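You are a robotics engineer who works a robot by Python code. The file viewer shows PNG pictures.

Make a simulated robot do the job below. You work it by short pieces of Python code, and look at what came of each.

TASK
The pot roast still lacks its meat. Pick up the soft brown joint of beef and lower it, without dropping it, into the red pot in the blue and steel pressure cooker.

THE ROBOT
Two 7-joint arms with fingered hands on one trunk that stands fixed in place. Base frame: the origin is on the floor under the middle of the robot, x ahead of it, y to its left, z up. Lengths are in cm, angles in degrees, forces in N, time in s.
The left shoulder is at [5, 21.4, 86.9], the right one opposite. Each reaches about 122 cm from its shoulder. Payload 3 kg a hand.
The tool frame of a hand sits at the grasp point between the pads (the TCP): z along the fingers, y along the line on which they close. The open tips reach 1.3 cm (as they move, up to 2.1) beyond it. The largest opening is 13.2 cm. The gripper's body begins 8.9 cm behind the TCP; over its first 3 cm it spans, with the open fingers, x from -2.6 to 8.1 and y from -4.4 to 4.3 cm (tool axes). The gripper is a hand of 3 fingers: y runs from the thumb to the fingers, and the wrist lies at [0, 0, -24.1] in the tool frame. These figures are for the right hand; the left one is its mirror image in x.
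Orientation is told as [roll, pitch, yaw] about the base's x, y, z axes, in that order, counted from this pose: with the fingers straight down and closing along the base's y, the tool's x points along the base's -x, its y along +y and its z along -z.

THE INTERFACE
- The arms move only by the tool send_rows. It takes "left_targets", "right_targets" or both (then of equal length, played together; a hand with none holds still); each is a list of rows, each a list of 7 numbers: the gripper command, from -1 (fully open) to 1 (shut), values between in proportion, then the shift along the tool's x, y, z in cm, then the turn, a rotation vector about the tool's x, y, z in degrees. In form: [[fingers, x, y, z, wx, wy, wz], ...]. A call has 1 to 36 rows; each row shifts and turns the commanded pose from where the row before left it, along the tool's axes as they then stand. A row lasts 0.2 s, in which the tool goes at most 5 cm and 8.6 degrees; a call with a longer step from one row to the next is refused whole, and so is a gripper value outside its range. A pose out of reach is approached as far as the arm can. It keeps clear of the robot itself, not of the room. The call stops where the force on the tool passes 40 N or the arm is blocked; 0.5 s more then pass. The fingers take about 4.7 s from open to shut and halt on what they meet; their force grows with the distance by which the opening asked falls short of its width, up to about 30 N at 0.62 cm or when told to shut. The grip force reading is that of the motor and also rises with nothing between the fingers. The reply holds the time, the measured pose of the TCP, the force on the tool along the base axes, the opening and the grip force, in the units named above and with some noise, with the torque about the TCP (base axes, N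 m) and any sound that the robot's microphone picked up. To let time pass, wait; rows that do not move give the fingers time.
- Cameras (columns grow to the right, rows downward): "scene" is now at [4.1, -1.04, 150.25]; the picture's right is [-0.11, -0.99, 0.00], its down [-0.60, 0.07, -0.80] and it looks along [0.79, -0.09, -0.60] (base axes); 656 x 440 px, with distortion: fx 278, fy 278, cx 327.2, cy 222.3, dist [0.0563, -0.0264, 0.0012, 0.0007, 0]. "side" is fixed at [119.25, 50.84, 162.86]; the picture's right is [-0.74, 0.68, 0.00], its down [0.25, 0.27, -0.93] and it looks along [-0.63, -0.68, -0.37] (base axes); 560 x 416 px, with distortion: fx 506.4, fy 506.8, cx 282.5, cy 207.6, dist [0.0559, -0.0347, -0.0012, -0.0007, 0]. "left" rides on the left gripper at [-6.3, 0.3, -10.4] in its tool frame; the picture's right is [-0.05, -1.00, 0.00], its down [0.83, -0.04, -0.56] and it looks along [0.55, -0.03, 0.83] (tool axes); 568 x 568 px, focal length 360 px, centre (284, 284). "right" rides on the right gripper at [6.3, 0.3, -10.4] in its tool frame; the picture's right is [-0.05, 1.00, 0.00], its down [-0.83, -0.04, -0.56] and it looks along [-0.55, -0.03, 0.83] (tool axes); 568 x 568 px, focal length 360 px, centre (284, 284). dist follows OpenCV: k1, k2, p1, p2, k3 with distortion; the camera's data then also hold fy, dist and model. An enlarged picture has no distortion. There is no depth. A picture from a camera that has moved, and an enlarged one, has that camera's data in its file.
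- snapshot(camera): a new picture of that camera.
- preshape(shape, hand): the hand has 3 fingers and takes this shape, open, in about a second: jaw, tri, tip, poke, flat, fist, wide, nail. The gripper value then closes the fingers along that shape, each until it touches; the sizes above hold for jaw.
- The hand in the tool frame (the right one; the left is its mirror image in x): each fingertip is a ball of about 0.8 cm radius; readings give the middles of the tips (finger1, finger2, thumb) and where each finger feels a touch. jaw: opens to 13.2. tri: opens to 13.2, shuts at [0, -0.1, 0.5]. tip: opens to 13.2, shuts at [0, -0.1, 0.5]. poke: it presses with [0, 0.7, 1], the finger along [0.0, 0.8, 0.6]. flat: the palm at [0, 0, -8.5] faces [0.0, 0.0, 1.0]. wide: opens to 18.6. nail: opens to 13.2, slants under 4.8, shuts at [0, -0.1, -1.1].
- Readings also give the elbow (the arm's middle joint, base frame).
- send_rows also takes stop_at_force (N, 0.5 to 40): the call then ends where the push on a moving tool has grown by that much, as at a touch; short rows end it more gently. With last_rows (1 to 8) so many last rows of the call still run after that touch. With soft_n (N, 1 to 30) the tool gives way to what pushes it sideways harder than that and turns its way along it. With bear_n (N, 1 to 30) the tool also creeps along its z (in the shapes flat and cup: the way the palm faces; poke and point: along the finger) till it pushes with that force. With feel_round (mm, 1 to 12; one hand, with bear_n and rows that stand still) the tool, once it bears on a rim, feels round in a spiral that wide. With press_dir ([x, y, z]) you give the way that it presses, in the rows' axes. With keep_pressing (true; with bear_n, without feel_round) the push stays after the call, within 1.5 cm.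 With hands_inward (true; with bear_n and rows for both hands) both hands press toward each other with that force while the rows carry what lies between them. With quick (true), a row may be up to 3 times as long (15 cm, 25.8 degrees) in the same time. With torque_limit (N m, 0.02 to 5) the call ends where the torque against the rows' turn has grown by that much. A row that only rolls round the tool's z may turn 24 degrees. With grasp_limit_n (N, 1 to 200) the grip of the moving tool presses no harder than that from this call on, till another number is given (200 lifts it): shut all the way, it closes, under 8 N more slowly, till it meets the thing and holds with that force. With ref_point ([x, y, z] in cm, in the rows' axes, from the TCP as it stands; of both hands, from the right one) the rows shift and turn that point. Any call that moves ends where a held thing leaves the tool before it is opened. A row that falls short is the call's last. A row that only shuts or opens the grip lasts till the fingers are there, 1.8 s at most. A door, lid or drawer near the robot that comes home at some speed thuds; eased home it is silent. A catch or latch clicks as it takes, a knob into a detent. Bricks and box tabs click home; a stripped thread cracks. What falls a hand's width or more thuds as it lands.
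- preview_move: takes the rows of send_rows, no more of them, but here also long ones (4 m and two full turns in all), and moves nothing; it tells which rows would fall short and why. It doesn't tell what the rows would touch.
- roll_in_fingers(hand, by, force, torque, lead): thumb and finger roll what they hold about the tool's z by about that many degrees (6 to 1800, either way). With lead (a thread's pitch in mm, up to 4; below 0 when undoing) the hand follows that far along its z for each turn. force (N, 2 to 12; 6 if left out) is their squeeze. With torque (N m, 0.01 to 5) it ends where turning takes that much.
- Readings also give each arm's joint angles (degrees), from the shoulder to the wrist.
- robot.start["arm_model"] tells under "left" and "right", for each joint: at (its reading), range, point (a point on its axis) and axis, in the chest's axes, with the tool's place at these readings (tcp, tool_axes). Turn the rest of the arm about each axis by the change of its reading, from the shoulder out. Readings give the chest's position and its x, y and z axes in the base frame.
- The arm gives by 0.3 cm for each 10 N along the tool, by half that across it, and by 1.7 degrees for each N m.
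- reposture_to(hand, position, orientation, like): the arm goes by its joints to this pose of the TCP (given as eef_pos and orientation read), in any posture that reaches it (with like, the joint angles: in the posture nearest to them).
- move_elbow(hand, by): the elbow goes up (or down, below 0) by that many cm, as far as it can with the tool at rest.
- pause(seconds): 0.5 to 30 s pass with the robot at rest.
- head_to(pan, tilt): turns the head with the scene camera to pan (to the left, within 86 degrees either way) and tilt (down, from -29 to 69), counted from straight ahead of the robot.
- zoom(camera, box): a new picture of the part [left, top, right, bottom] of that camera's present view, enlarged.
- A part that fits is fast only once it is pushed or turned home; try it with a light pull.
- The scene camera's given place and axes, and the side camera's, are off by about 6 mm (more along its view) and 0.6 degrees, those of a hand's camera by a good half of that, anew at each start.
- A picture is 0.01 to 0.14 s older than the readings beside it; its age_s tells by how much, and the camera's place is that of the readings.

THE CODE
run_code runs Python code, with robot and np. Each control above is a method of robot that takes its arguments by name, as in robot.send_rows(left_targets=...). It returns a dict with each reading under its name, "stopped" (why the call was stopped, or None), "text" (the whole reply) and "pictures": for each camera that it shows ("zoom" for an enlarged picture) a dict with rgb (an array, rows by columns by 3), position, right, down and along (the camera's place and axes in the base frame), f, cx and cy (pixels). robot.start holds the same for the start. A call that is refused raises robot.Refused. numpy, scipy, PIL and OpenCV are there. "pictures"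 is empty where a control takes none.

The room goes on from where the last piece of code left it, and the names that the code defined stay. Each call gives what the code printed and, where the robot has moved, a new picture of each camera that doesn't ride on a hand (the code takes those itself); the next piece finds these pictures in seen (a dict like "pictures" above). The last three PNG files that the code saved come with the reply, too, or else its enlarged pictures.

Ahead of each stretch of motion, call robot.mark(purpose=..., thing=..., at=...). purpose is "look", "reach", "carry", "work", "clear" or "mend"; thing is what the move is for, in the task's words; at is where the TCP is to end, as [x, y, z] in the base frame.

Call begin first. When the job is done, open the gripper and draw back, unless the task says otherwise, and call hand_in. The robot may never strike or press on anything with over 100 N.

Request:
begin()

```text
The code runs in /workdir/runs/start0.
time: 0.0
left_eef_pos: [41.48, 21.41, 115.88]
left_orientation: [0.0, -0.1, 0.0]
left_contact_force: [0.0, -1.2, -0.3]
left_torque: [-0.04, 0.01, 0.0]
left_finger_gap: 13.19
left_grip_force: 0.0
left_shape: jaw
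left_fingertips: [[-1.28, 7.4, 0.52], [1.18, 7.41, 0.53], [-0.06, -7.51, 0.38]]
left_joint angles: [5.7, -1.7, -4.0, 22.9, 8.0, 31.1, 84.1]
left_elbow: [16.95, 18.92, 149.18]
right_eef_pos: [41.29, -21.35, 115.83]
right_orientation: [0.0, 0.0, 0.1]
right_contact_force: [-0.2, -0.7, -0.3]
right_torque: [-0.03, 0.0, 0.03]
right_finger_gap: 13.19
right_grip_force: 0.1
right_shape: jaw
right_fingertips: [[1.19, 7.39, 0.59], [-1.16, 7.44, 0.44], [0.03, -7.48, 0.42]]
right_joint angles: [-1.2, -1.6, 0.8, 22.9, -1.7, 31.0, -88.8]
right_elbow: [16.59, -22.04, 149.54]
chest position: [-0.05, -0.0, 95.36]
chest axes: [[1.0, 0.0, 0.0], [0.0, 1.0, 0.0], [0.0, 0.0, 1.0]]
head pan, tilt: [-6.5, 36.9]
at 0 s; pictures: scene, side
```

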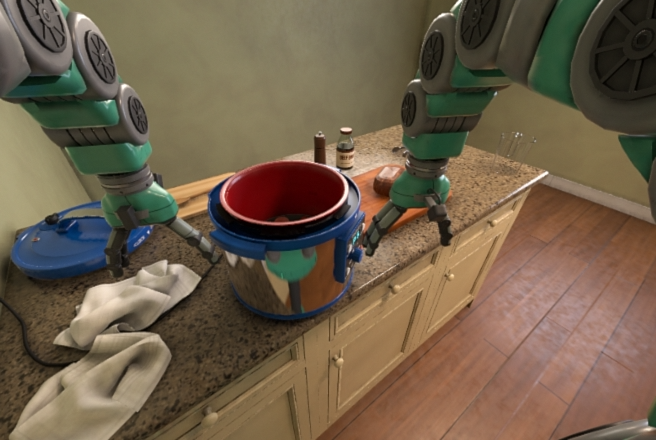

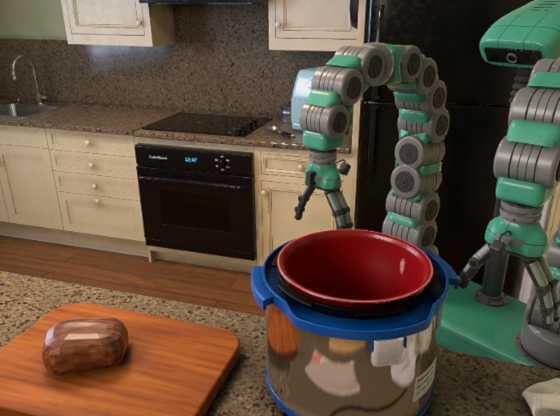

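```python
print(robot.start.keys())
print(robot.start['arm_model'])
for k,v in robot.start['pictures'].items():
    print(k,{a:b for a,b in v.items() if a!='rgb'})
z1=robot.zoom(camera='scene',box=[340,130,450,240])
z2=robot.zoom(camera='side',box=[20,290,160,400])
z3=robot.zoom(camera='scene',box=[190,130,390,330])
for z in (z1,z2,z3):
    print({a:b for a,b in z['pictures']['zoom'].items() if a!='rgb'},z['pictures']['zoom']['rgb'].shape)
```

```text
dict_keys(['stopped', 'text', 'time', 'left_eef_pos', 'left_orientation', 'left_contact_force', 'left_torque', 'left_finger_gap', 'left_grip_force', 'left_shape', 'left_fingertips', 'left_joint angles', 'left_elbow', 'right_eef_pos', 'right_orientation', 'right_contact_force', 'right_torque', 'right_finger_gap', 'right_grip_force', 'right_shape', 'right_fingertips', 'right_joint angles', 'right_elbow', 'chest position', 'chest axes', 'head pan, tilt', 'pictures', 'arm_model'])
{'left': {'at': [5.68, -1.66, -4.02, 22.9, 8.03, 31.13, 84.1], 'range': [[-141.0, 141.0], [-24.0, 37.0], [-36.0, 36.0], [-17.0, 37.0], [-164.0, 164.0], [-39.0, 39.0], [-172.0, 172.0]], 'point': [[5.0, 21.37, -8.5], [4.35, 21.31, 15.14], [3.09, 20.65, 30.21], [16.78, 18.84, 53.83], [24.3, 19.62, 54.28], [41.36, 21.38, 44.65], [41.36, 21.38, 38.65]], 'axis': [[0.0, 0.0, 1.0], [-0.2967, 2.9853, 0.0], [-1.9827, -0.197, -0.1735], [-0.4399, 3.9365, 0.5573], [-0.993, -0.1026, -0.0589], [-0.3084, 2.9841, -0.0003], [0.0003, 0.0001, 1.0]], 'slides': [False, False, False, False, False, False, False], 'tcp': [41.36, 21.38, 20.52], 'tool_axes': [[-1.0, 0.0, 0.0003], [0.0, 1.0, -0.0001], [-0.0003, -0.0001, -1.0]]}, 'right': {'at': [-1.17, -1.58, 0.83, 22.95, -1.66, 30.98, -88.79], 'range': [[-141.0, 141.0], [-24.0, 37.0], [-36.0, 36.0], [-17.0, 37.0], [-164.0, 164.0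], [-39.0, 39.0], [-172.0, 172.0]], 'point': [[5.0, -21.38, -8.5], [4.37, -21.39, 15.14], [3.12, -21.52, 30.24], [16.68, -21.9, 53.99], [24.24, -21.74, 54.37], [41.36, -21.38, 44.65], [41.36, -21.38, 38.65]], 'axis': [[0.0, 0.0, -1.0], [-0.061, 2.9994, 0.0], [1.9927, 0.0405, 0.1653], [-0.0909, 3.9973, 0.1152], [0.9985, 0.0212, 0.0513], [-0.0637, 2.9993, -0.0002], [-0.0001, -0.0001, -1.0]], 'slides': [False, False, False, False, False, False, False], 'tcp': [41.36, -21.38, 20.52], 'tool_axes': [[-1.0, 0.0, 0.0001], [0.0, 1.0, -0.0001], [-0.0001, -0.0001, -1.0]]}}
scene {'position': array([  4.1 ,  -1.04, 150.25]), 'right': array([-0.1131, -0.9936,  0.    ]), 'down': array([-0.5963,  0.0679, -0.7999]), 'along': array([ 0.7947, -0.0904, -0.6002]), 'f': 278.0, 'cx': 327.2, 'cy': 222.3, 'fy': 278.0, 'dist': array([ 0.0563, -0.0264,  0.0012,  0.0007,  0.    ]), 'model': 'radial', 'age_s': 0.046}
right {'position': array([ 35.06, -21.18, 126.33]), 'right': array([ 5.060e-02,  9.988e-01, -2.000e-04]), 'down': array([ 0.8306, -0.0419,  0.5553]), 'along': array([ 0.5546, -0.0283, -0.8316]), 'f': 359.6, 'cx': 284.0, 'cy': 284.0, 'age_s': 0.03}
left {'position': array([ 47.57,  21.53, 126.26]), 'right': array([ 0.0509, -0.9988,  0.0011]), 'down': array([-0.8305, -0.0417,  0.5555]), 'along': array([-0.5548, -0.0291, -0.8315]), 'f': 359.6, 'cx': 284.0, 'cy': 284.0, 'age_s': 0.046}
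side {'position': array([119.25,  50.84, 162.86]), 'right': array([-0.7352,  0.6778,  0.    ]), 'down': array([ 0.2513,  0.2725, -0.9287]), 'along': array([-0.6295, -0.6828, -0.3707]), 'f': 506.4, 'cx': 282.5, 'cy': 207.6, 'fy': 506.8, 'dist': array([ 0.0559, -0.0347, -0.0012, -0.0007,  0.    ]), 'model': 'radial', 'age_s': 0.077}
{'position': array([  4.1 ,  -1.04, 150.25]), 'right': array([-0.1131, -0.9936,  0.    ]), 'down': array([-0.5963,  0.0679, -0.7999]), 'along': array([ 0.7947, -0.0904, -0.6002]), 'f': 1125.6, 'cx': 56.3, 'cy': 371.9, 'age_s': 0.046} (444, 656, 3)
{'position': array([119.25,  50.84, 162.86]), 'right': array([-0.7352,  0.6778,  0.    ]), 'down': array([ 0.2513,  0.2725, -0.9287]), 'along': array([-0.6295, -0.6828, -0.3707]), 'f': 1918.4, 'cx': 1000.2, 'cy': -308.6, 'age_s': 0.077} (414, 560, 3)
{'position': array([  4.1 ,  -1.04, 150.25]), 'right': array([-0.1131, -0.9936,  0.    ]), 'down': array([-0.5963,  0.0679, -0.7999]), 'along': array([ 0.7947, -0.0904, -0.6002]), 'f': 621.6, 'cx': 409.6, 'cy': 205.1, 'age_s': 0.046} (444, 656, 3)
at 0 s; pictures: 002_zoom.png, 003_zoom.png, 004_zoom.png
```

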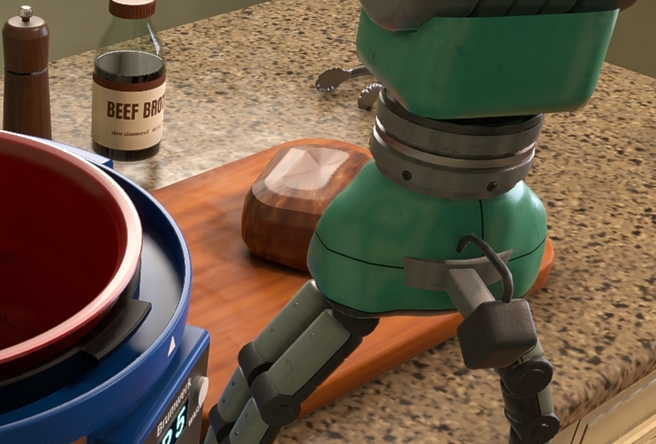

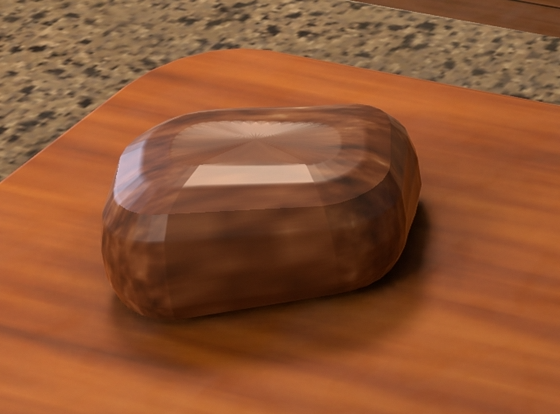

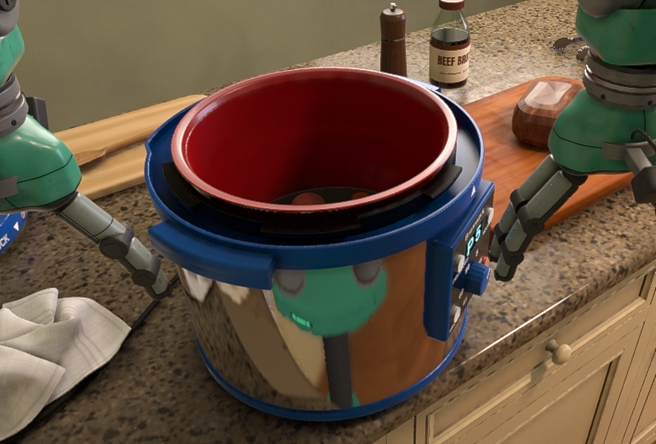

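```python
from PIL import Image
import cv2
def ray(p,u,v):
    if 'dist' in p:
        K=np.array([[p['f'],0,p['cx']],[0,p.get('fy',p['f']),p['cy']],[0,0,1.]])
        x,y=cv2.undistortPoints(np.array([[[u,v]]],float),K,p['dist'])[0,0]
    else: x,y=(u-p['cx'])/p['f'],(v-p['cy'])/p['f']
    d=p['along']+x*p['right']+y*p['down']
    return np.array(p['position'],float),d/np.linalg.norm(d)
def tri(*rs):
    A=np.zeros((3,3));b=np.zeros(3)
    for o,d in rs:
        M=np.eye(3)-np.outer(d,d);A+=M;b+=M@o
    x=np.linalg.solve(A,b)
    return x,[round(float(np.linalg.norm(np.cross(x-o,d))),2) for o,d in rs]
def atz(r,z):
    o,d=r;return o+d*(z-o[2])/d[2]
def proj(p,X):
    X=np.atleast_2d(X)-p['position']
    c=np.stack([X@p['right'],X@p['down'],X@p['along']],1)
    if 'dist' in p:
        K=np.array([[p['f'],0,p['cx']],[0,p.get('fy',p['f']),p['cy']],[0,0,1.]])
        return cv2.projectPoints(c,np.zeros(3),np.zeros(3),K,p['dist'])[0][:,0]
    return c[:,:2]/c[:,2:]*p['f']+[p['cx'],p['cy']]
P1,P2,P3=[z['pictures']['zoom'] for z in (z1,z2,z3)]
print('beef top',tri(ray(P1,313,165),ray(P2,257,137)))
z4=robot.zoom(camera='side',box=[240,210,480,416]);P4=z4['pictures']['zoom']
print({a:b for a,b in P4.items() if a!='rgb'})
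Image.fromarray(P4['rgb']).save('a.png')
Image.fromarray(robot.start['pictures']['right']['rgb']).save('r.png')
Image.fromarray(robot.start['pictures']['left']['rgb']).save('l.png')
```

```text
beef top (array([ 91.45927694, -34.10322855, 105.7030746 ]), [0.58, 0.58])
{'position': array([119.25,  50.84, 162.86]), 'right': array([-0.7352,  0.6778,  0.    ]), 'down': array([ 0.2513,  0.2725, -0.9287]), 'along': array([-0.6295, -0.6828, -0.3707]), 'f': 1025.3, 'cx': 124.3, 'cy': -5.0, 'age_s': 0.077}
at 0 s; pictures: a.png, r.png, l.png
```

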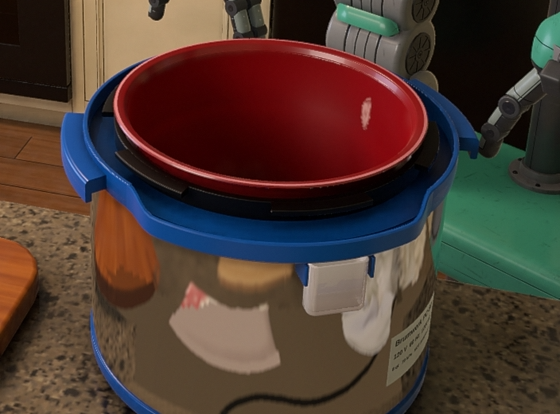

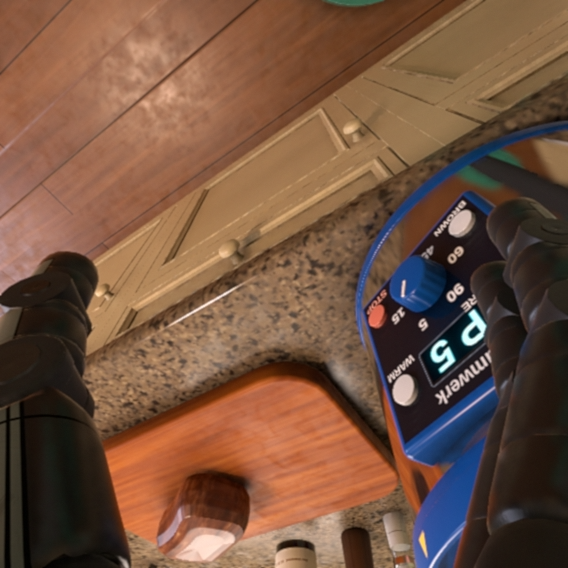

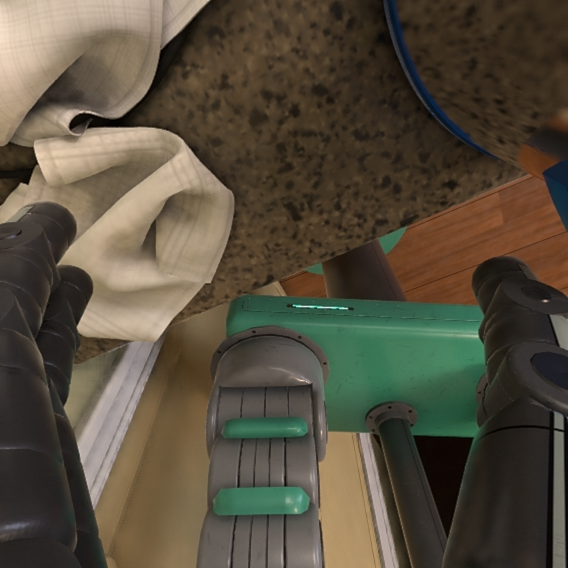

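```python
from scipy.optimize import least_squares
z5=robot.zoom(camera='right',box=[140,440,280,568]);P5=z5['pictures']['zoom']
# rim outer points
s_pts=[(171,147),(190,108),(240,81),(315,67),(390,75),(440,98),(458,130),(440,171),(390,198),(310,211),(240,203),(190,181)]
d_pts=[(113,105),(140,65),(200,45),(270,39),(350,52),(410,85),(429,122),(410,160),(350,187),(280,196),(200,185),(140,152)]
def res(x):
    r=[]
    for P,pts in ((P3,s_pts),(P4,d_pts)):
        for u,v in pts:
            q=atz(ray(P,u,v),x[2]); r.append(np.hypot(q[0]-x[0],q[1]-x[1])-x[3])
    return r
f=least_squares(res,[60,0,120,12]);print(f.x,np.round(f.fun,2))
Image.fromarray(P5['rgb']).save('a.png')
print({a:b for a,b in P5.items() if a!='rgb'})
```

```text
[ 56.34169646   1.50845824 120.97743273  13.57400276] [-0.04  0.18 -0.   -0.37 -0.92 -0.77 -0.58 -0.08 -0.03 -0.18 -0.29 -0.12
  0.22  0.45  0.29  0.73  0.76  0.05 -0.46 -0.44 -0.1   0.54  0.86  0.32]
{'position': array([ 35.06, -21.18, 126.33]), 'right': array([ 5.060e-02,  9.988e-01, -2.000e-04]), 'down': array([ 0.8306, -0.0419,  0.5553]), 'along': array([ 0.5546, -0.0283, -0.8316]), 'f': 1459.0, 'cx': 584.2, 'cy': -584.2, 'age_s': 0.03}
at 0 s; pictures: a.png
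```

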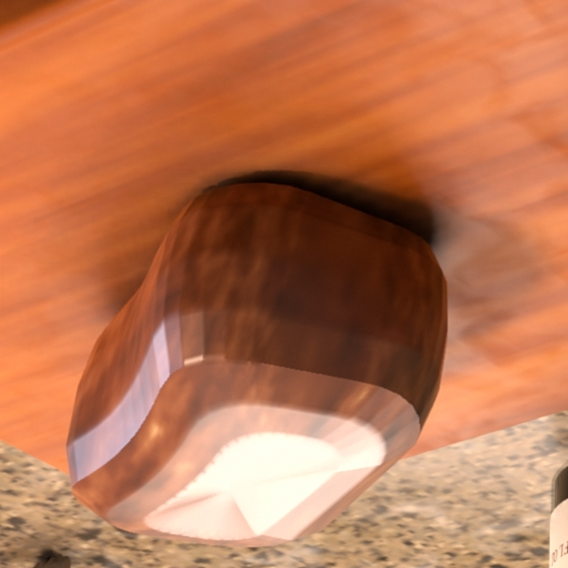

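```python
print('beef top',tri(ray(P1,313,165),ray(P2,257,137),ray(P5,230,492)))
print(tri(ray(P2,257,137),ray(P5,230,492)),tri(ray(P1,313,165),ray(P5,230,492)))
sil={'2':(P2,[(102,235),(107,200),(120,155),(150,125),(200,109),(280,105),(360,104),(395,118),(416,155),(422,190),(412,235),(392,275),(365,290),(280,305),(180,320),(140,317),(112,285)]),
'5':(P5,[(66,450),(80,385),(105,330),(200,194),(240,182),(290,186),(420,238),(446,280),(447,340),(438,400),(415,445),(310,535),(270,546),(180,542),(120,530),(72,490)]),
'1':(P1,[(241,230),(245,195),(280,148),(300,139),(345,141),(370,153),(250,252),(275,263),(305,271)])}
def sup(n,x):
    # support function of superellipsoid-like rounded box
    c=x[:3];a=x[3:6];yaw=x[6];r=x[7]
    R=np.array([[np.cos(yaw),-np.sin(yaw),0],[np.sin(yaw),np.cos(yaw),0],[0,0,1]])
    m=n@R
    return n@c+np.abs(m)@(a-r)+r*np.linalg.norm(m,axis=-1)
def res(x):
    out=[]
    for k,(P,pts) in sil.items():
        for u,v in pts:
            o,d=ray(P,u,v)
            e1=np.cross(d,[0,0,1.]);e1/=np.linalg.norm(e1);e2=np.cross(d,e1)
            t=np.linspace(0,2*np.pi,720)[:,None];n=np.cos(t)*e1+np.sin(t)*e2
            out.append(np.max(n@o-sup(n,x)))
    return out
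for y0 in (-.8,-.4,0):
    f=least_squares(res,[91,-34,102,7,5,3.5,y0,2.5]);print(np.round(f.x,2),np.degrees(f.x[6]),np.round(np.std(f.fun),2))
print(np.round(f.fun,2))
S=robot.start['pictures']
# board
print('corner',tri(ray(S['right'],395,485),ray(S['side'],239,345)), tri(ray(S['right'],290,363),ray(S['side'],239,345)))
for z in (96,98,100):
    print(z,[np.round(atz(ray(S['right'],*p),z),1) for p in [(290,363),(395,485),(105,440)]],[np.round(atz(ray(S['side'],*p),z),1) for p in [(237,338),(72,303),(190,415)]],np.round(atz(ray(P1,555,245),z),1))
```

```text
beef top (array([ 91.39198124, -34.91137944, 105.56934225]), [1.17, 0.24, 0.98])
(array([ 91.23388084, -35.72128181, 105.60140408]), [0.24, 0.24]) (array([ 95.99111843, -36.29833016, 103.46079771]), [1.0, 1.0])
[ 91.54 -35.27 101.56   7.48   5.59   4.16  -0.56   3.79] -32.31207159189475 0.39
[ 91.54 -35.27 101.56   7.48   5.6    4.17  -0.56   3.81] -32.31331733957946 0.39
[ 91.54 -35.27 101.56   7.48   5.6    4.17  -0.56   3.8 ] -32.31286220693608 0.39
[-0.24 -0.05  0.22  0.12  0.1  -0.11 -0.3  -0.11 -0.02  0.23  0.09  0.13
 -0.12 -0.16  0.01  0.15 -0.13  0.37 -0.02 -0.25  0.08 -0.3  -0.61 -0.77
 -0.7  -0.73 -0.41 -0.05 -0.02 -0.07  0.23  0.35  0.57  0.75  0.6   0.37
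 -0.12 -0.21 -0.73  0.91  0.45  0.5 ]
corner (array([ 73.86717668, -10.89008541, 106.24701682]), [0.76, 0.76]) (array([ 65.7955142 , -21.55207791,  96.18712759]), [0.66, 0.66])
96 [array([ 66.6, -22.1,  96. ]), array([95.3, -6.3, 96. ]), array([ 80.8, -49.1,  96. ])] [array([ 64.4, -23.1,  96. ]), array([ 84.8, -61.1,  96. ]), array([ 84. , -11.3,  96. ])] [ 90.5 -58.3  96. ]
98 [array([ 64.5, -22. ,  98. ]), array([91.3, -7.2, 98. ]), array([ 77.7, -47.3,  98. ])] [array([ 66.1, -20.9,  98. ]), array([ 85.8, -57.8,  98. ]), array([85. , -9.4, 98. ])] [ 87.3 -56.2  98. ]
100 [array([ 62.4, -22. , 100. ]), array([ 87.3,  -8.2, 100. ]), array([ 74.7, -45.4, 100. ])] [array([ 67.7, -18.7, 100. ]), array([ 86.9, -54.4, 100. ]), array([ 86.1,  -7.6, 100. ])] [ 84.1 -54.1 100. ]
at 0 s; pictures: none, as the robot has not moved
```

```python
def res2(x):
    out=[]
    for i,(k,(P,pts)) in enumerate(sil.items()):
        du,dv=x[8+2*i:10+2*i]*P['f']*np.pi/180
        for u,v in pts:
            o,d=ray(P,u+du,v+dv)
            e1=np.cross(d,[0,0,1.]);e1/=np.linalg.norm(e1);e2=np.cross(d,e1)
            t=np.linspace(0,2*np.pi,720)[:,None];n=np.cos(t)*e1+np.sin(t)*e2
            out.append(np.max(n@o-sup(n,x)))
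    return np.r_[out,x[8:]*0.25]
f=least_squares(res2,[91,-34,102,7,5,3.5,-.5,2.5]+[0]*6);print(np.round(f.x,2),np.degrees(f.x[6]),np.round(np.std(f.fun),2))
print('knob',tri(ray(S['right'],412,282),ray(P3,483,279)))
print('arrow',tri(ray(S['right'],423,543),ray(P3,474,191)))
print('handle',[np.round(atz(ray(P4,*p),117),1) for p in [(66,115),(82,180),(478,137)]],[np.round(atz(ray(P3,*p),117),1) for p in [(150,230),(268,265),(495,183),(448,244)]])
from scipy.spatial.transform import Rotation as Rot
R0=np.diag([-1.,1,-1])
def Rof(o): return Rot.from_euler('xyz',o,degrees=True).as_matrix()@R0
def rows_for(p0,Rs,poses):
    rows=[];p=np.array(p0,float);R=Rs
    for g,q,Q in poses:
        rows.append([float(g),*map(float,R.T@(np.array(q)-p)),*map(float,Rot.from_matrix(R.T@Q).as_rotvec(degrees=True))]);p=np.array(q,float);R=Q
    return rows
def bez(pts,n,ease=True):
    pts=np.array(pts,float);T=np.linspace(0,1,400)
    from math import comb
    m=len(pts)-1
    C=sum(comb(m,i)*((1-T)**(m-i)*T**i)[:,None]*pts[i] for i in range(m+1))
    s=np.r_[0,np.cumsum(np.linalg.norm(np.diff(C,axis=0),axis=1))];s/=s[-1]
    u=np.arange(1,n+1)/n
    if ease: u=0.4*u+0.6*(3*u**2-2*u**3)
    return np.stack([np.interp(u,s,C[:,k]) for k in range(3)],1),u
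p0=np.array(robot.start['right_eef_pos']);Rs=Rof(robot.start['right_orientation'])
C,u=bez([p0,[45,-34,120],[70,-37,122],[89,-34,116]],18)
rows=rows_for(p0,Rs,[(-1,c,Rof([0,0,-32*t])) for c,t in zip(C,u)])
print(np.round(C,1))
ex=[(-1,[91.5,-35.3,101],Rof([0,0,-32])),(-1,[90,-34,132],Rof([0,0,-32])),(-1,[56.3,1.5,132],Rof([0,0,-32])),(-1,[56.3,1.5,107],Rof([0,0,-32]))]
print(robot.preview_move(right_targets=rows_for(p0,Rs,[(-1,c,Rof([0,0,-32*t])) for c,t in zip(C,u)]+ex))['text'])
```

```text
[ 9.1980e+01 -3.5400e+01  1.0151e+02  7.4000e+00  5.2700e+00  4.0900e+00
 -5.6000e-01  3.4500e+00 -3.0000e-01  9.0000e-02  5.0000e-01 -2.9000e-01
  5.4000e-01 -2.3000e-01] -32.08546864342853 0.13
knob (array([ 48.36931457, -13.50968707, 106.85644126]), [0.05, 0.05])
arrow (array([ 53.51654843, -14.27337881, 117.04578709]), [2.76, 2.76])
handle [array([ 65.8, -15.1, 117. ]), array([ 72.1,  -5.5, 117. ]), array([ 41.3,  13.1, 117. ])] [array([ 47.1,  16.2, 117. ]), array([ 41.6,   6. , 117. ]), array([ 50.6, -14.4, 117. ]), array([ 42.5,  -8.6, 117. ])]
[[ 41.8 -22.7 116.3]
 [ 42.7 -24.4 116.8]
 [ 44.1 -26.2 117.5]
 [ 46.2 -28.1 118.1]
 [ 48.8 -29.8 118.7]
 [ 51.9 -31.3 119.2]
 [ 55.3 -32.5 119.5]
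 [ 59.  -33.4 119.7]
 [ 62.8 -34.2 119.8]
 [ 66.6 -34.7 119.7]
 [ 70.3 -34.9 119.5]
 [ 74.  -35.1 119.1]
 [ 77.4 -35.  118.6]
 [ 80.5 -34.9 118.1]
 [ 83.3 -34.7 117.5]
 [ 85.7 -34.5 117. ]
 [ 87.6 -34.2 116.4]
 [ 89.  -34.  116. ]]
right hand would fall short: row 9, 10, 11, 12, 13, 14, 15, 16, 17, 18, 19, 20, 21, 22 (row 9: joint 6 at its end (1 is at the shoulder); short by 1.7 cm and 1.0 degrees; another posture of the arm reaches the last pose)
right fingertips at the last pose, as now bent (base frame): [[59.3, 8.4, 106.6], [61.4, 7.1, 106.6], [52.4, -4.9, 106.7]]
at 0 s; pictures: scene, side
```

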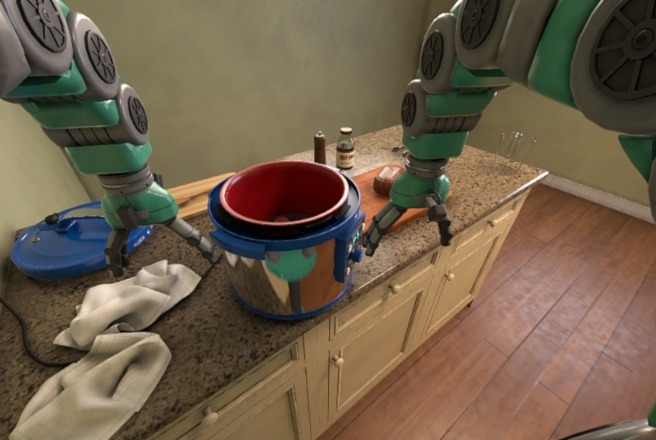

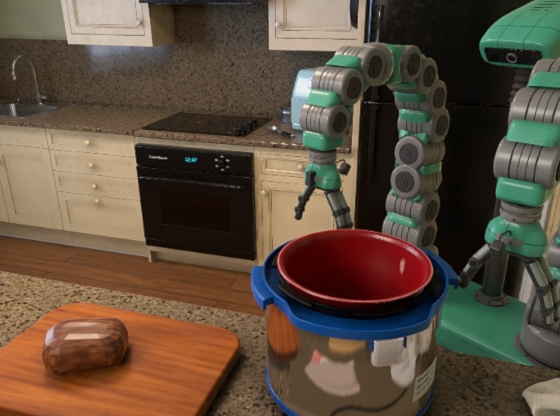

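```python
def Rl(yaw,lean,roll=0): return Rof([roll,-lean,yaw])
print(Rl(-32,30)[:,2])
def pv(poses,p=None,R=None):
    try:
        r=robot.preview_move(right_targets=rows_for(p0 if p is None else p,Rs if R is None else R,poses))
        return r['text'].split('\n')[0]
    except robot.Refused as e: return 'REF '+str(e)
r=robot.preview_move(right_targets=[[-1,0,0,0,0,0,0]]);print(r.keys())
for lean in (0,10,20,30,40,50):
    for q in ([91.7,-35.3,101],[88,-33,112],[56.3,1.5,130],[56.3,1.5,108]):
        print(lean,q,pv([(-1,q,Rl(-32,lean))]))
```

```text
[ 0.42402405 -0.26495963 -0.8660254 ]
dict_keys(['stopped', 'text', 'every row is in reach', 'right fingertips at the last pose, as now bent (base frame)', 'pictures'])
0 [91.7, -35.3, 101] right hand would fall short: row 1 (row 1: joint 6 at its end (1 is at the shoulder); short by 16.7 cm and 10.0 degrees; no clear posture reaches the last pose from here; it does with the tool turned by [7.0, -29.0, 0.0] degrees about the base axes)
0 [88, -33, 112] right hand would fall short: row 1 (row 1: joint 6 at its end (1 is at the shoulder); short by 18.7 cm and 13.0 degrees; no clear posture reaches the last pose from here; it does with the tool turned by [7.0, -29.0, 0.0] degrees about the base axes)
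0 [56.3, 1.5, 130] right hand would fall short: row 1 (row 1: joint 6 at its end (1 is at the shoulder); short by 11.6 cm and 12.0 degrees; no clear posture reaches the last pose from here; it does with the tool turned by [3.0, -15.0, 0.0] degrees about the base axes)
0 [56.3, 1.5, 108] every row is in reach
10 [91.7, -35.3, 101] right hand would fall short: row 1 (row 1: joint 6 at its end (1 is at the shoulder); short by 10.1 cm and 6.0 degrees; no clear posture reaches the last pose from here; it does with the tool turned by [3.0, -15.0, 2.0] degrees about the base axes)
10 [88, -33, 112] right hand would fall short: row 1 (row 1: joint 6 at its end (1 is at the shoulder); short by 12.1 cm and 9.0 degrees; no clear posture reaches the last pose from here; it does with the tool turned by [6.0, -29.0, 4.0] degrees about the base axes)
10 [56.3, 1.5, 130] right hand would fall short: row 1 (row 1: joint 6 at its end (1 is at the shoulder); short by 6.9 cm and 8.0 degrees; no clear posture reaches the last pose from here; it does with the tool turned by [13.0, -8.0, 3.0] degrees about the base axes)
10 [56.3, 1.5, 108] every row is in reach
20 [91.7, -35.3, 101] right hand would fall short: row 1 (row 1: the arm can't take that pose from this posture; short by 3.9 cm and 3.0 degrees; no clear posture reaches the last pose from here; it does with the tool turned by [12.0, -7.0, 5.0] degrees about the base axes)
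20 [88, -33, 112] right hand would fall short: row 1 (row 1: joint 6 at its end (1 is at the shoulder); short by 5.2 cm and 4.0 degrees; no clear posture reaches the last pose from here; it does with the tool turned by [3.0, -14.0, 4.0] degrees about the base axes)
20 [56.3, 1.5, 130] right hand would fall short: row 1 (row 1: joint 6 at its end (1 is at the shoulder); short by 0.9 cm and 1.0 degrees; no clear posture reaches the last pose from here; it does with the tool turned by [14.0, 4.0, 4.0] degrees about the base axes)
20 [56.3, 1.5, 108] every row is in reach
30 [91.7, -35.3, 101] every row is in reach
30 [88, -33, 112] every row is in reach
30 [56.3, 1.5, 130] every row is in reach
30 [56.3, 1.5, 108] every row is in reach
40 [91.7, -35.3, 101] every row is in reach
40 [88, -33, 112] every row is in reach
40 [56.3, 1.5, 130] every row is in reach
40 [56.3, 1.5, 108] every row is in reach
50 [91.7, -35.3, 101] every row is in reach
50 [88, -33, 112] every row is in reach
50 [56.3, 1.5, 130] right hand would fall short: row 1 (row 1: the arm would meet the other arm; short by 1.8 cm and 3.0 degrees; no clear posture reaches the last pose from here; it does with the tool turned by [8.0, 13.0, 0.0] degrees about the base axes)
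50 [56.3, 1.5, 108] right hand would fall short: row 1 (row 1: the arm would meet the other arm; short by 0.8 cm and 2.0 degrees; no clear posture reaches the last pose from here; it does with the tool turned by [8.0, 13.0, 0.0] degrees about the base axes)
at 0 s; pictures: scene, side
```

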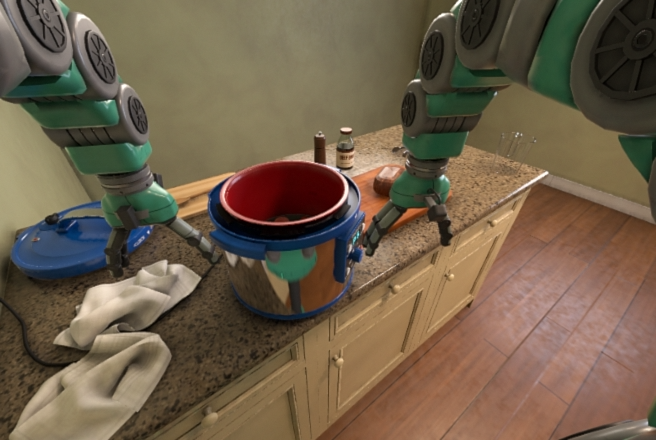

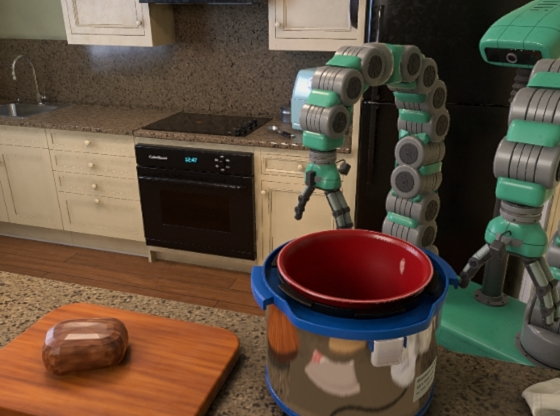

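```python
G=np.array([91.8,-35.4,101.3])
for lean in (24,26,28,30):
    R=Rl(-32,lean);pre=G-12*R[:,2]
    C,u=bez([p0,[44,-33,119],[72,-33,124],pre],17)
    poses=[(-1,c,Rl(-32*t,lean*min(1,t*1.15))) for c,t in zip(C,u)]
    print(lean,pv(poses+[(-1,G,R),(-1,G+[-1,0.5,4],R)]))
for yaw in (-32,-10,10,24):
  for lean in (10,15,20):
    print(yaw,lean,[pv([(-1,[57.5,2,z],Rl(yaw,lean))])[:5] for z in (130,126,122,118,114,110)])
z6=robot.zoom(camera='scene',box=[250,190,330,240]);P6=z6['pictures']['zoom']
for z in (100,102,104,106,108):
    q=atz(ray(P3,325,187),z);print(z,q,np.hypot(q[0]-56.3,q[1]-1.5))
z7=robot.zoom(camera='side',box=[270,130,380,240]);P7=z7['pictures']['zoom']
```

```text
24 right hand would fall short: row 16, 17, 18, 19 (row 16: the arm can't take that pose from this posture; short by 1.1 cm and 1.0 degrees; no clear posture reaches the last pose from here; it does with the tool turned by [12.0, -7.0, 6.0] degrees about the base axes)
26 right hand would fall short: row 19 (row 19: the arm can't take that pose from this posture; short by 2.2 cm and 0.0 degrees; no clear posture reaches the last pose from here; it does with the tool turned by [11.0, -7.0, 7.0] degrees about the base axes)
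28 every row is in reach
30 every row is in reach
-32 10 ['right', 'right', 'every', 'every', 'every', 'every']
-32 15 ['right', 'every', 'every', 'every', 'every', 'every']
-32 20 ['right', 'every', 'every', 'every', 'every', 'every']
-10 10 ['right', 'every', 'every', 'every', 'every', 'every']
-10 15 ['right', 'every', 'every', 'every', 'every', 'every']
-10 20 ['every', 'every', 'every', 'every', 'every', 'every']
10 10 ['right', 'every', 'every', 'every', 'every', 'every']
10 15 ['every', 'every', 'every', 'every', 'every', 'every']
10 20 ['every', 'every', 'every', 'every', 'every', 'every']
24 10 ['right', 'every', 'every', 'every', 'every', 'every']
24 15 ['every', 'every', 'every', 'every', 'every', 'every']
24 20 ['every', 'every', 'every', 'every', 'every', 'every']
100 [ 76.17330004   2.69252329 100.        ] 19.909047344091263
102 [ 73.30471098   2.54396515 102.        ] 17.036726762090687
104 [ 70.43612192   2.39540701 104.        ] 14.16445186980589
106 [ 67.56753287   2.24684887 106.        ] 11.292257531910888
108 [ 64.69894381   2.09829073 108.        ] 8.420226181700173
at 0 s; pictures: scene, side, 111_zoom.png, 112_zoom.png
```

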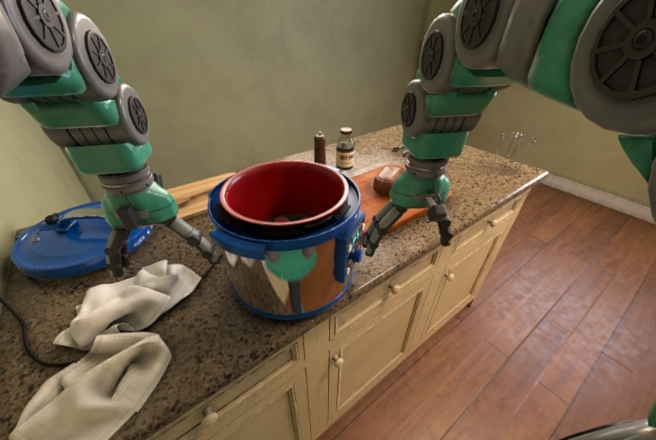

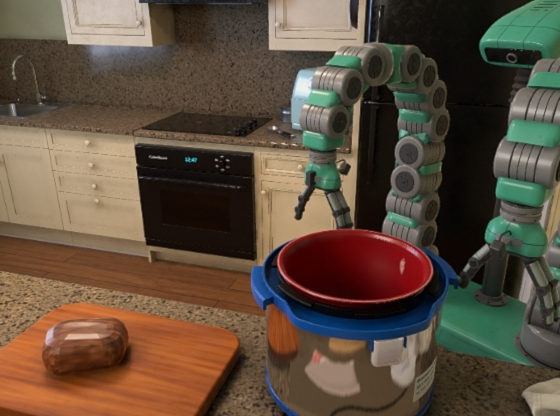

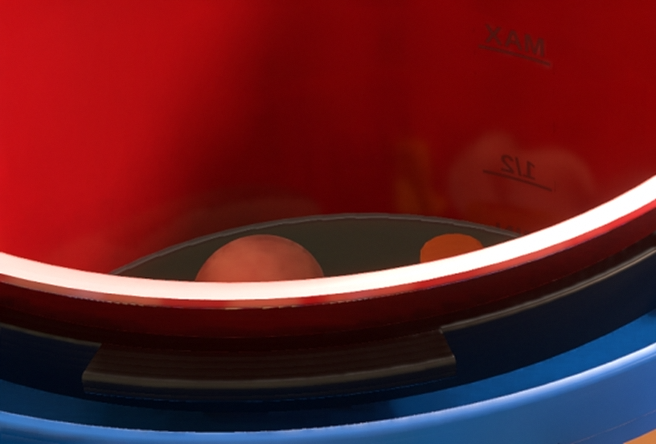

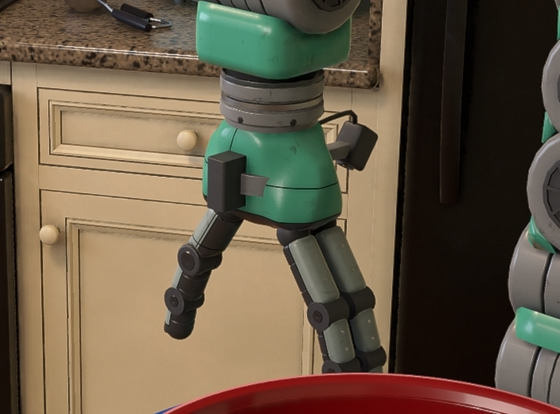

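```python
lean=29
R=Rl(-32,lean);pre=G-12*R[:,2]
C,u=bez([p0,[42,-35,119],[72,-34,124],pre],17)
poses=[(-1,c,Rl(-32*t,lean*min(1,t*1.15))) for c,t in zip(C,u)]
for g,c,Q in poses:
    tips=[c+Q@np.array(t) for t in ([2.8,8.2,1],[-2.8,8.2,1])]
    print(np.round(c,1),[round(float(np.hypot(t[0]-56.3,t[1]-1.5)),1) for t in tips])
print(pv(poses))
robot.mark(purpose='reach',thing='joint of beef',at=G.tolist())
r=robot.send_rows(right_targets=rows_for(p0,Rs,poses));print(r['text'])
cp,cR=poses[-1][1],poses[-1][2]
H=robot.snapshot(camera='right')['pictures']['right']
Image.fromarray(H['rgb']).save('r.png')
```

```text
[ 41.5 -22.8 116.2] [23.7, 20.1]
[ 42.2 -24.8 116.7] [24.4, 21.2]
[ 43.7 -26.8 117.4] [24.8, 22.3]
[ 46.  -28.7 118.1] [24.9, 23.3]
[ 49.  -30.2 118.7] [24.8, 24.2]
[ 52.5 -31.4 119.2] [24.8, 25.3]
[ 56.2 -32.2 119.5] [25.2, 26.7]
[ 60.2 -32.8 119.6] [26.0, 28.5]
[ 64.2 -33.1 119.4] [27.3, 30.6]
[ 68.2 -33.2 119. ] [29.1, 33.0]
[ 72.  -33.3 118.4] [31.2, 35.5]
[ 75.5 -33.2 117.5] [33.5, 38.0]
[ 78.8 -33.  116.4] [35.8, 40.5]
[ 81.6 -32.8 115.2] [37.9, 42.6]
[ 83.9 -32.6 113.9] [39.7, 44.5]
[ 85.6 -32.5 112.7] [41.1, 45.9]
[ 86.9 -32.3 111.8] [42.1, 47.0]
every row is in reach
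time: 3.9
left_eef_pos: [41.48, 21.4, 115.88]
left_orientation: [0.0, -0.1, 0.0]
left_contact_force: [0.7, -0.1, 0.5]
left_torque: [-0.03, 0.02, -0.04]
left_finger_gap: 13.19
left_grip_force: 0.1
left_shape: jaw
left_fingertips: [[-1.28, 7.4, 0.52], [1.18, 7.41, 0.53], [-0.06, -7.51, 0.38]]
left_joint angles: [5.7, -1.7, -4.0, 22.9, 8.0, 31.1, 84.1]
left_elbow: [16.95, 18.92, 149.18]
right_eef_pos: [86.74, -32.5, 111.87]
right_orientation: [-0.1, -29.0, -32.0]
right_contact_force: [0.8, 0.8, -0.7]
right_torque: [0.01, -0.02, 0.01]
right_finger_gap: 13.19
right_grip_force: 0.0
right_shape: jaw
right_fingertips: [[1.19, 7.39, 0.59], [-1.16, 7.44, 0.44], [0.03, -7.48, 0.42]]
right_joint angles: [7.8, 18.2, -3.4, 3.2, -10.4, 29.0, -61.2]
right_elbow: [50.48, -23.37, 132.75]
right joints allow a turn about the tool's z of: [240.0, -110.0]
chest position: [-0.05, -0.0, 95.36]
chest axes: [[1.0, -0.0001, 0.0], [0.0001, 1.0, 0.0], [0.0, 0.0, 1.0]]
head pan, tilt: [-6.5, 36.9]
at 4 s; pictures: scene, side, r.png
```

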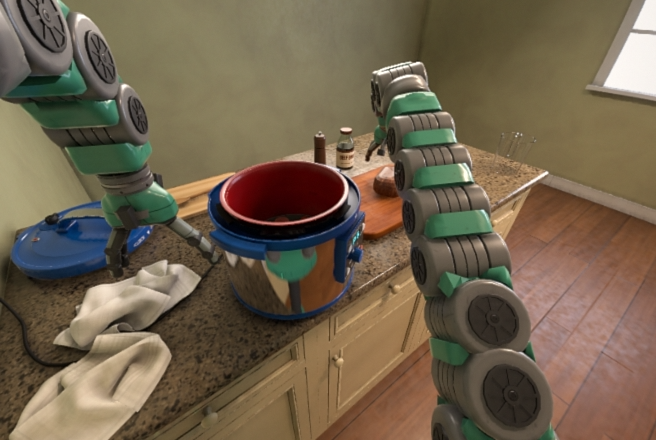

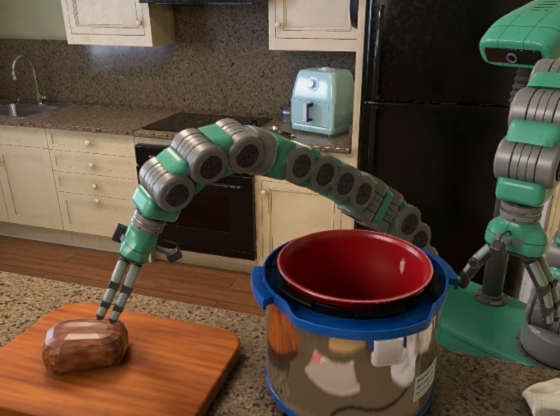

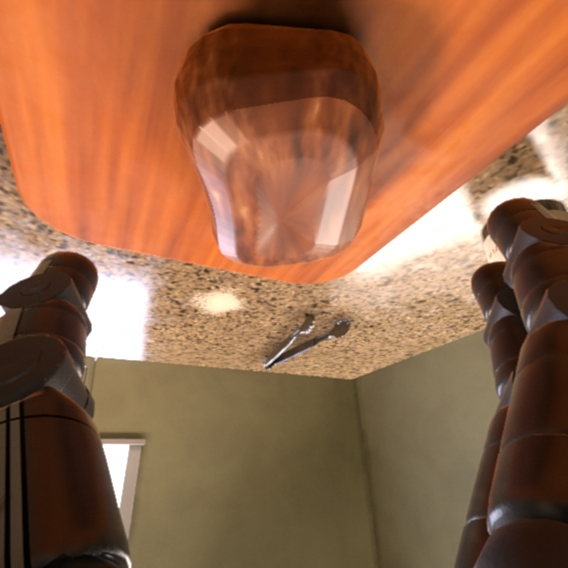

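```python
z8=robot.zoom(camera='right',box=[140,0,420,280]);P8=z8['pictures']['zoom']
print('top',tri(ray(H,283,215),ray(P2,257,137),ray(P5,230,492)),tri(ray(H,283,215),ray(P2,257,137)))
sil['h']=(H,[(175,85),(190,48),(225,24),(280,25),(330,29),(358,40),(377,75),(383,125),(373,170),(362,225),(345,250),(310,262),(265,266),(228,259),(217,240),(208,198),(194,160),(177,122)])
f=least_squares(res2,[91,-34,102,7,5,3.5,-.5,2.5]+[0]*8);print(np.round(f.x,2).tolist(),np.degrees(f.x[6]),np.round(np.std(f.fun),2));print(np.round(f.fun[-26:-8],2))
Y=Rot.from_euler('z',-32,degrees=True).as_matrix()
for p in sil['h'][1]: print(p,[np.round(Y.T@(atz(ray(H,*p),z)-G),1)[:2] for z in (101.5,103)])
im=P8['rgb'].copy()
for q in [G,G+[0,0,4.3],G+R@[0,6.6,.5],G+R@[0,-6.7,.5]]:
    cv2.circle(im,tuple(int(a) for a in proj(P8,q)[0]),4,(0,255,0),-1)
Image.fromarray(im).save('a.png')
```

```text
top (array([ 91.20897451, -35.70281871, 105.57138039]), [0.08, 0.2, 0.28]) (array([ 91.20387666, -35.65879541, 105.42282813]), [0.06, 0.06])
[91.92, -36.05, 101.25, 7.4, 5.22, 4.02, -0.57, 3.25, -0.4, 0.03, -0.15, -0.62, 0.88, -0.11, -0.1, 0.06] -32.44640529472268 0.14
[ 0.22  0.16  0.16 -0.03 -0.23 -0.11 -0.11 -0.04 -0.    0.17 -0.06 -0.13
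  0.03  0.29  0.05 -0.33 -0.28 -0.01]
(175, 85) [array([-5.5, -5.4]), array([-6.5, -4.9])]
(190, 48) [array([-7.2, -4.2]), array([-8. , -3.8])]
(225, 24) [array([-8. , -2.5]), array([-8.8, -2.3])]
(280, 25) [array([-7.8, -0.2]), array([-8.6, -0.2])]
(330, 29) [array([-7.6,  1.9]), array([-8.4,  1.7])]
(358, 40) [array([-7.1,  3.1]), array([-7.9,  2.8])]
(377, 75) [array([-5.4,  4.2]), array([-6.4,  3.8])]
(383, 125) [array([-2.6,  5.1]), array([-3.8,  4.6])]
(373, 170) [array([0.7, 5.1]), array([-0.8,  4.6])]
(362, 225) [array([6.4, 5.2]), array([4.3, 4.8])]
(345, 250) [array([9.8, 4.3]), array([7.4, 3.9])]
(310, 262) [array([11.6,  1.4]), array([9. , 1.2])]
(265, 266) [array([11.9, -2.7]), array([ 9.4, -2.5])]
(228, 259) [array([10.4, -5.8]), array([ 8. , -5.3])]
(217, 240) [array([ 7.5, -6.1]), array([ 5.3, -5.6])]
(208, 198) [array([ 2.5, -5.7]), array([ 0.8, -5.2])]
(194, 160) [array([-0.9, -5.7]), array([-2.3, -5.2])]
(177, 122) [array([-3.5, -5.9]), array([-4.7, -5.4])]
at 4 s; pictures: a.png
```

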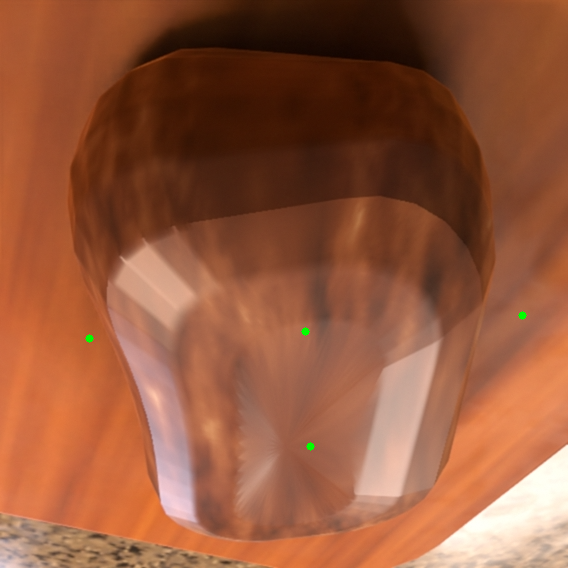

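```python
for p in [(178,328),(184,297),(200,257),(226,215),(194,332),(203,295),(214,268),(241,220)]:
    o,d=ray(P7,*p);q=o+d*(p0[0]-o[0])/d[0];print(p,np.round(Rs.T@(q-p0),1))
z9=robot.zoom(camera='scene',box=[85,170,235,285])
z10=robot.zoom(camera='side',box=[60,200,220,340])
```

```text
(178, 328) [ 0.  -7.  -0.2]
(184, 297) [ 0.  -6.5 -2.5]
(200, 257) [ 0.  -5.1 -5.5]
(226, 215) [ 0.  -3.  -8.8]
(194, 332) [ 0.  -5.5 -0.4]
(203, 295) [ 0.  -4.8 -3.1]
(214, 268) [ 0.  -3.9 -5.2]
(241, 220) [ 0.  -1.7 -8.8]
at 4 s; pictures: 119_zoom.png, 120_zoom.png
```

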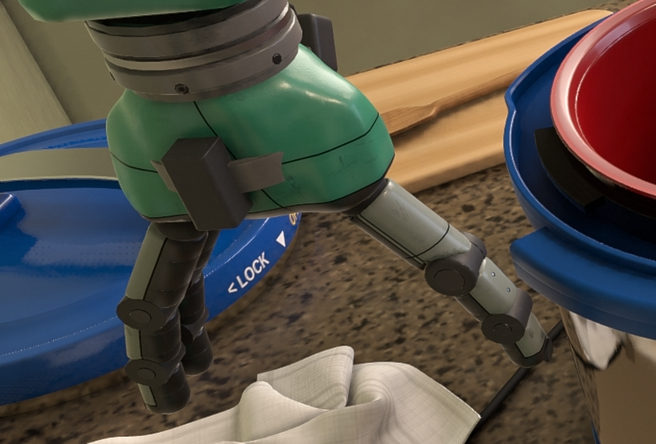

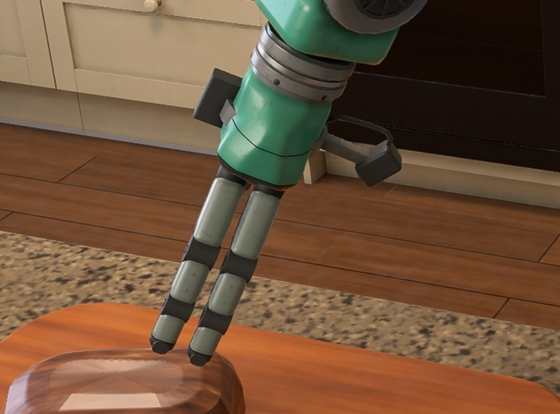

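```python
G=np.array([91.7,-35.85,101.3]);R=Rl(-32,29)
cp=np.array(r['right_eef_pos']);cR=Rof(r['right_orientation'])
C,u=bez([cp,G-7*R[:,2],G],8)
poses=[(-1,c,R) for c in C]
print(pv(poses,cp,cR))
robot.mark(purpose='reach',thing='joint of beef',at=G.tolist())
r=robot.send_rows(right_targets=rows_for(cp,cR,poses))
def show(r):
    print('\n'.join(l for l in r['text'].split('\n') if not l.startswith(('left_','chest','head'))))
show(r)
if r['stopped'] is None and np.linalg.norm(r['right_contact_force'])<5:
    r=robot.send_rows(right_targets=[[1,0,0,0,0,0,0]]*2,grasp_limit_n=28);show(r)
H2=robot.snapshot(camera='right')['pictures']['right']
Image.fromarray(H2['rgb']).save('r.png')
Image.fromarray(robot.zoom(camera='side',box=[10,250,190,400])['pictures']['zoom']['rgb']).save('a.png')
```

```text
every row is in reach
time: 6.0
right_eef_pos: [91.81, -35.67, 101.2]
right_orientation: [0.0, -29.1, -31.9]
right_contact_force: [0.3, -0.4, 0.4]
right_torque: [0.02, 0.03, 0.02]
right_finger_gap: 13.19
right_grip_force: 0.1
right_shape: jaw
right_fingertips: [[1.19, 7.39, 0.59], [-1.16, 7.44, 0.44], [0.03, -7.48, 0.42]]
right_joint angles: [9.0, 21.9, -2.9, 2.4, -11.3, 26.3, -61.6]
right_elbow: [55.22, -25.78, 124.72]
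right joints allow a turn about the tool's z of: [240.0, -110.0]
time: 10.1
right_eef_pos: [91.8, -35.56, 101.3]
right_orientation: [0.2, -29.1, -32.0]
right_contact_force: [1.6, -0.2, 0.4]
right_mean force: [0.87, 0.99, 0.1]
right_torque: [0.1, -0.02, 0.02]
right_finger_gap: 6.65
right_grip_force: 28.3
right_shape: jaw
right_fingertips: [[1.18, 4.22, 0.57], [-1.26, 4.24, 0.42], [0.04, -4.05, 0.35]]
right_joint angles: [8.9, 21.9, -2.8, 2.3, -11.3, 26.3, -61.7]
right_elbow: [55.22, -25.78, 124.72]
right joints allow a turn about the tool's z of: [240.0, -110.0]
at 10 s; pictures: scene, side, r.png, a.png
```

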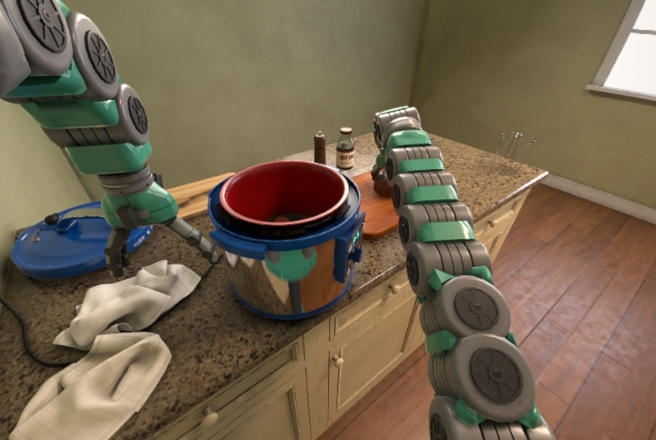

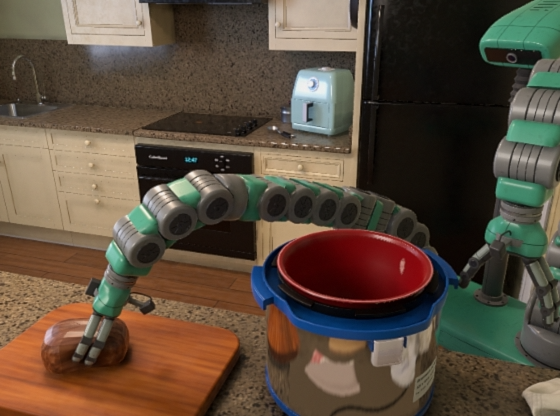

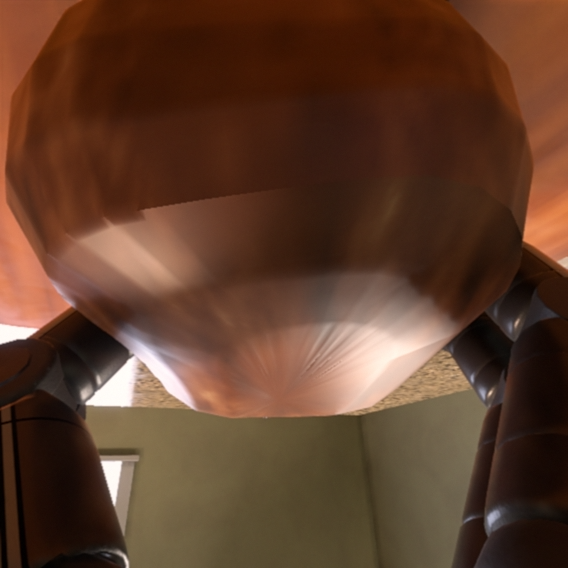

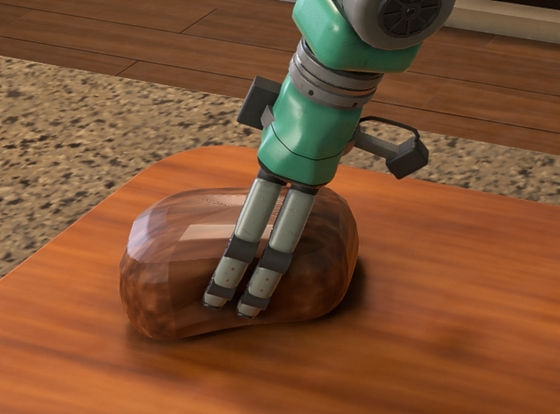

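```python
cp,cR=G.copy(),R
L=np.array([89.5,-34.6,109.0]);RL=Rl(-31,30)
C,u=bez([G,G+[0,0,4],L],6)
lift=[(1,c,Rl(-32+t,29+t)) for c,t in zip(C,u)]
A=np.array([57.3,1.6,129.5])
C,u=bez([L,[82,-31,128],[70,-22,132],A],20)
carry=[(1,c,Rl(-31+39*t,np.interp(t,[0,.35,.6,1],[30,35,30,20]))) for c,t in zip(C,u)]
print(pv(lift+carry,cp,cR))
if pv(lift,cp,cR).startswith('every'):
    robot.mark(purpose='carry',thing='joint of beef',at=[57.3,1.6,108])
    r=robot.send_rows(right_targets=rows_for(cp,cR,lift));show(r)
    cp,cR=lift[-1][1:]
    Image.fromarray(robot.snapshot(camera='right')['pictures']['right']['rgb']).save('r.png')
    Image.fromarray(robot.zoom(camera='side',box=[10,230,190,380])['pictures']['zoom']['rgb']).save('a.png')
```

```text
every row is in reach
time: 11.8
right_eef_pos: [89.59, -34.64, 108.82]
right_orientation: [0.2, -29.9, -31.5]
right_contact_force: [-0.9, 0.0, -9.4]
right_torque: [0.04, 0.02, 0.0]
right_finger_gap: 5.86
right_grip_force: 27.5
right_shape: jaw
right_fingertips: [[1.2, 3.66, 0.5], [-1.21, 3.7, 0.61], [-0.01, -3.71, 0.28]]
right_joint angles: [8.9, 20.4, -3.2, 1.3, -10.7, 28.9, -63.1]
right_elbow: [52.79, -25.08, 129.08]
right joints allow a turn about the tool's z of: [240.0, -110.0]
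at 12 s; pictures: scene, side, r.png, a.png
```

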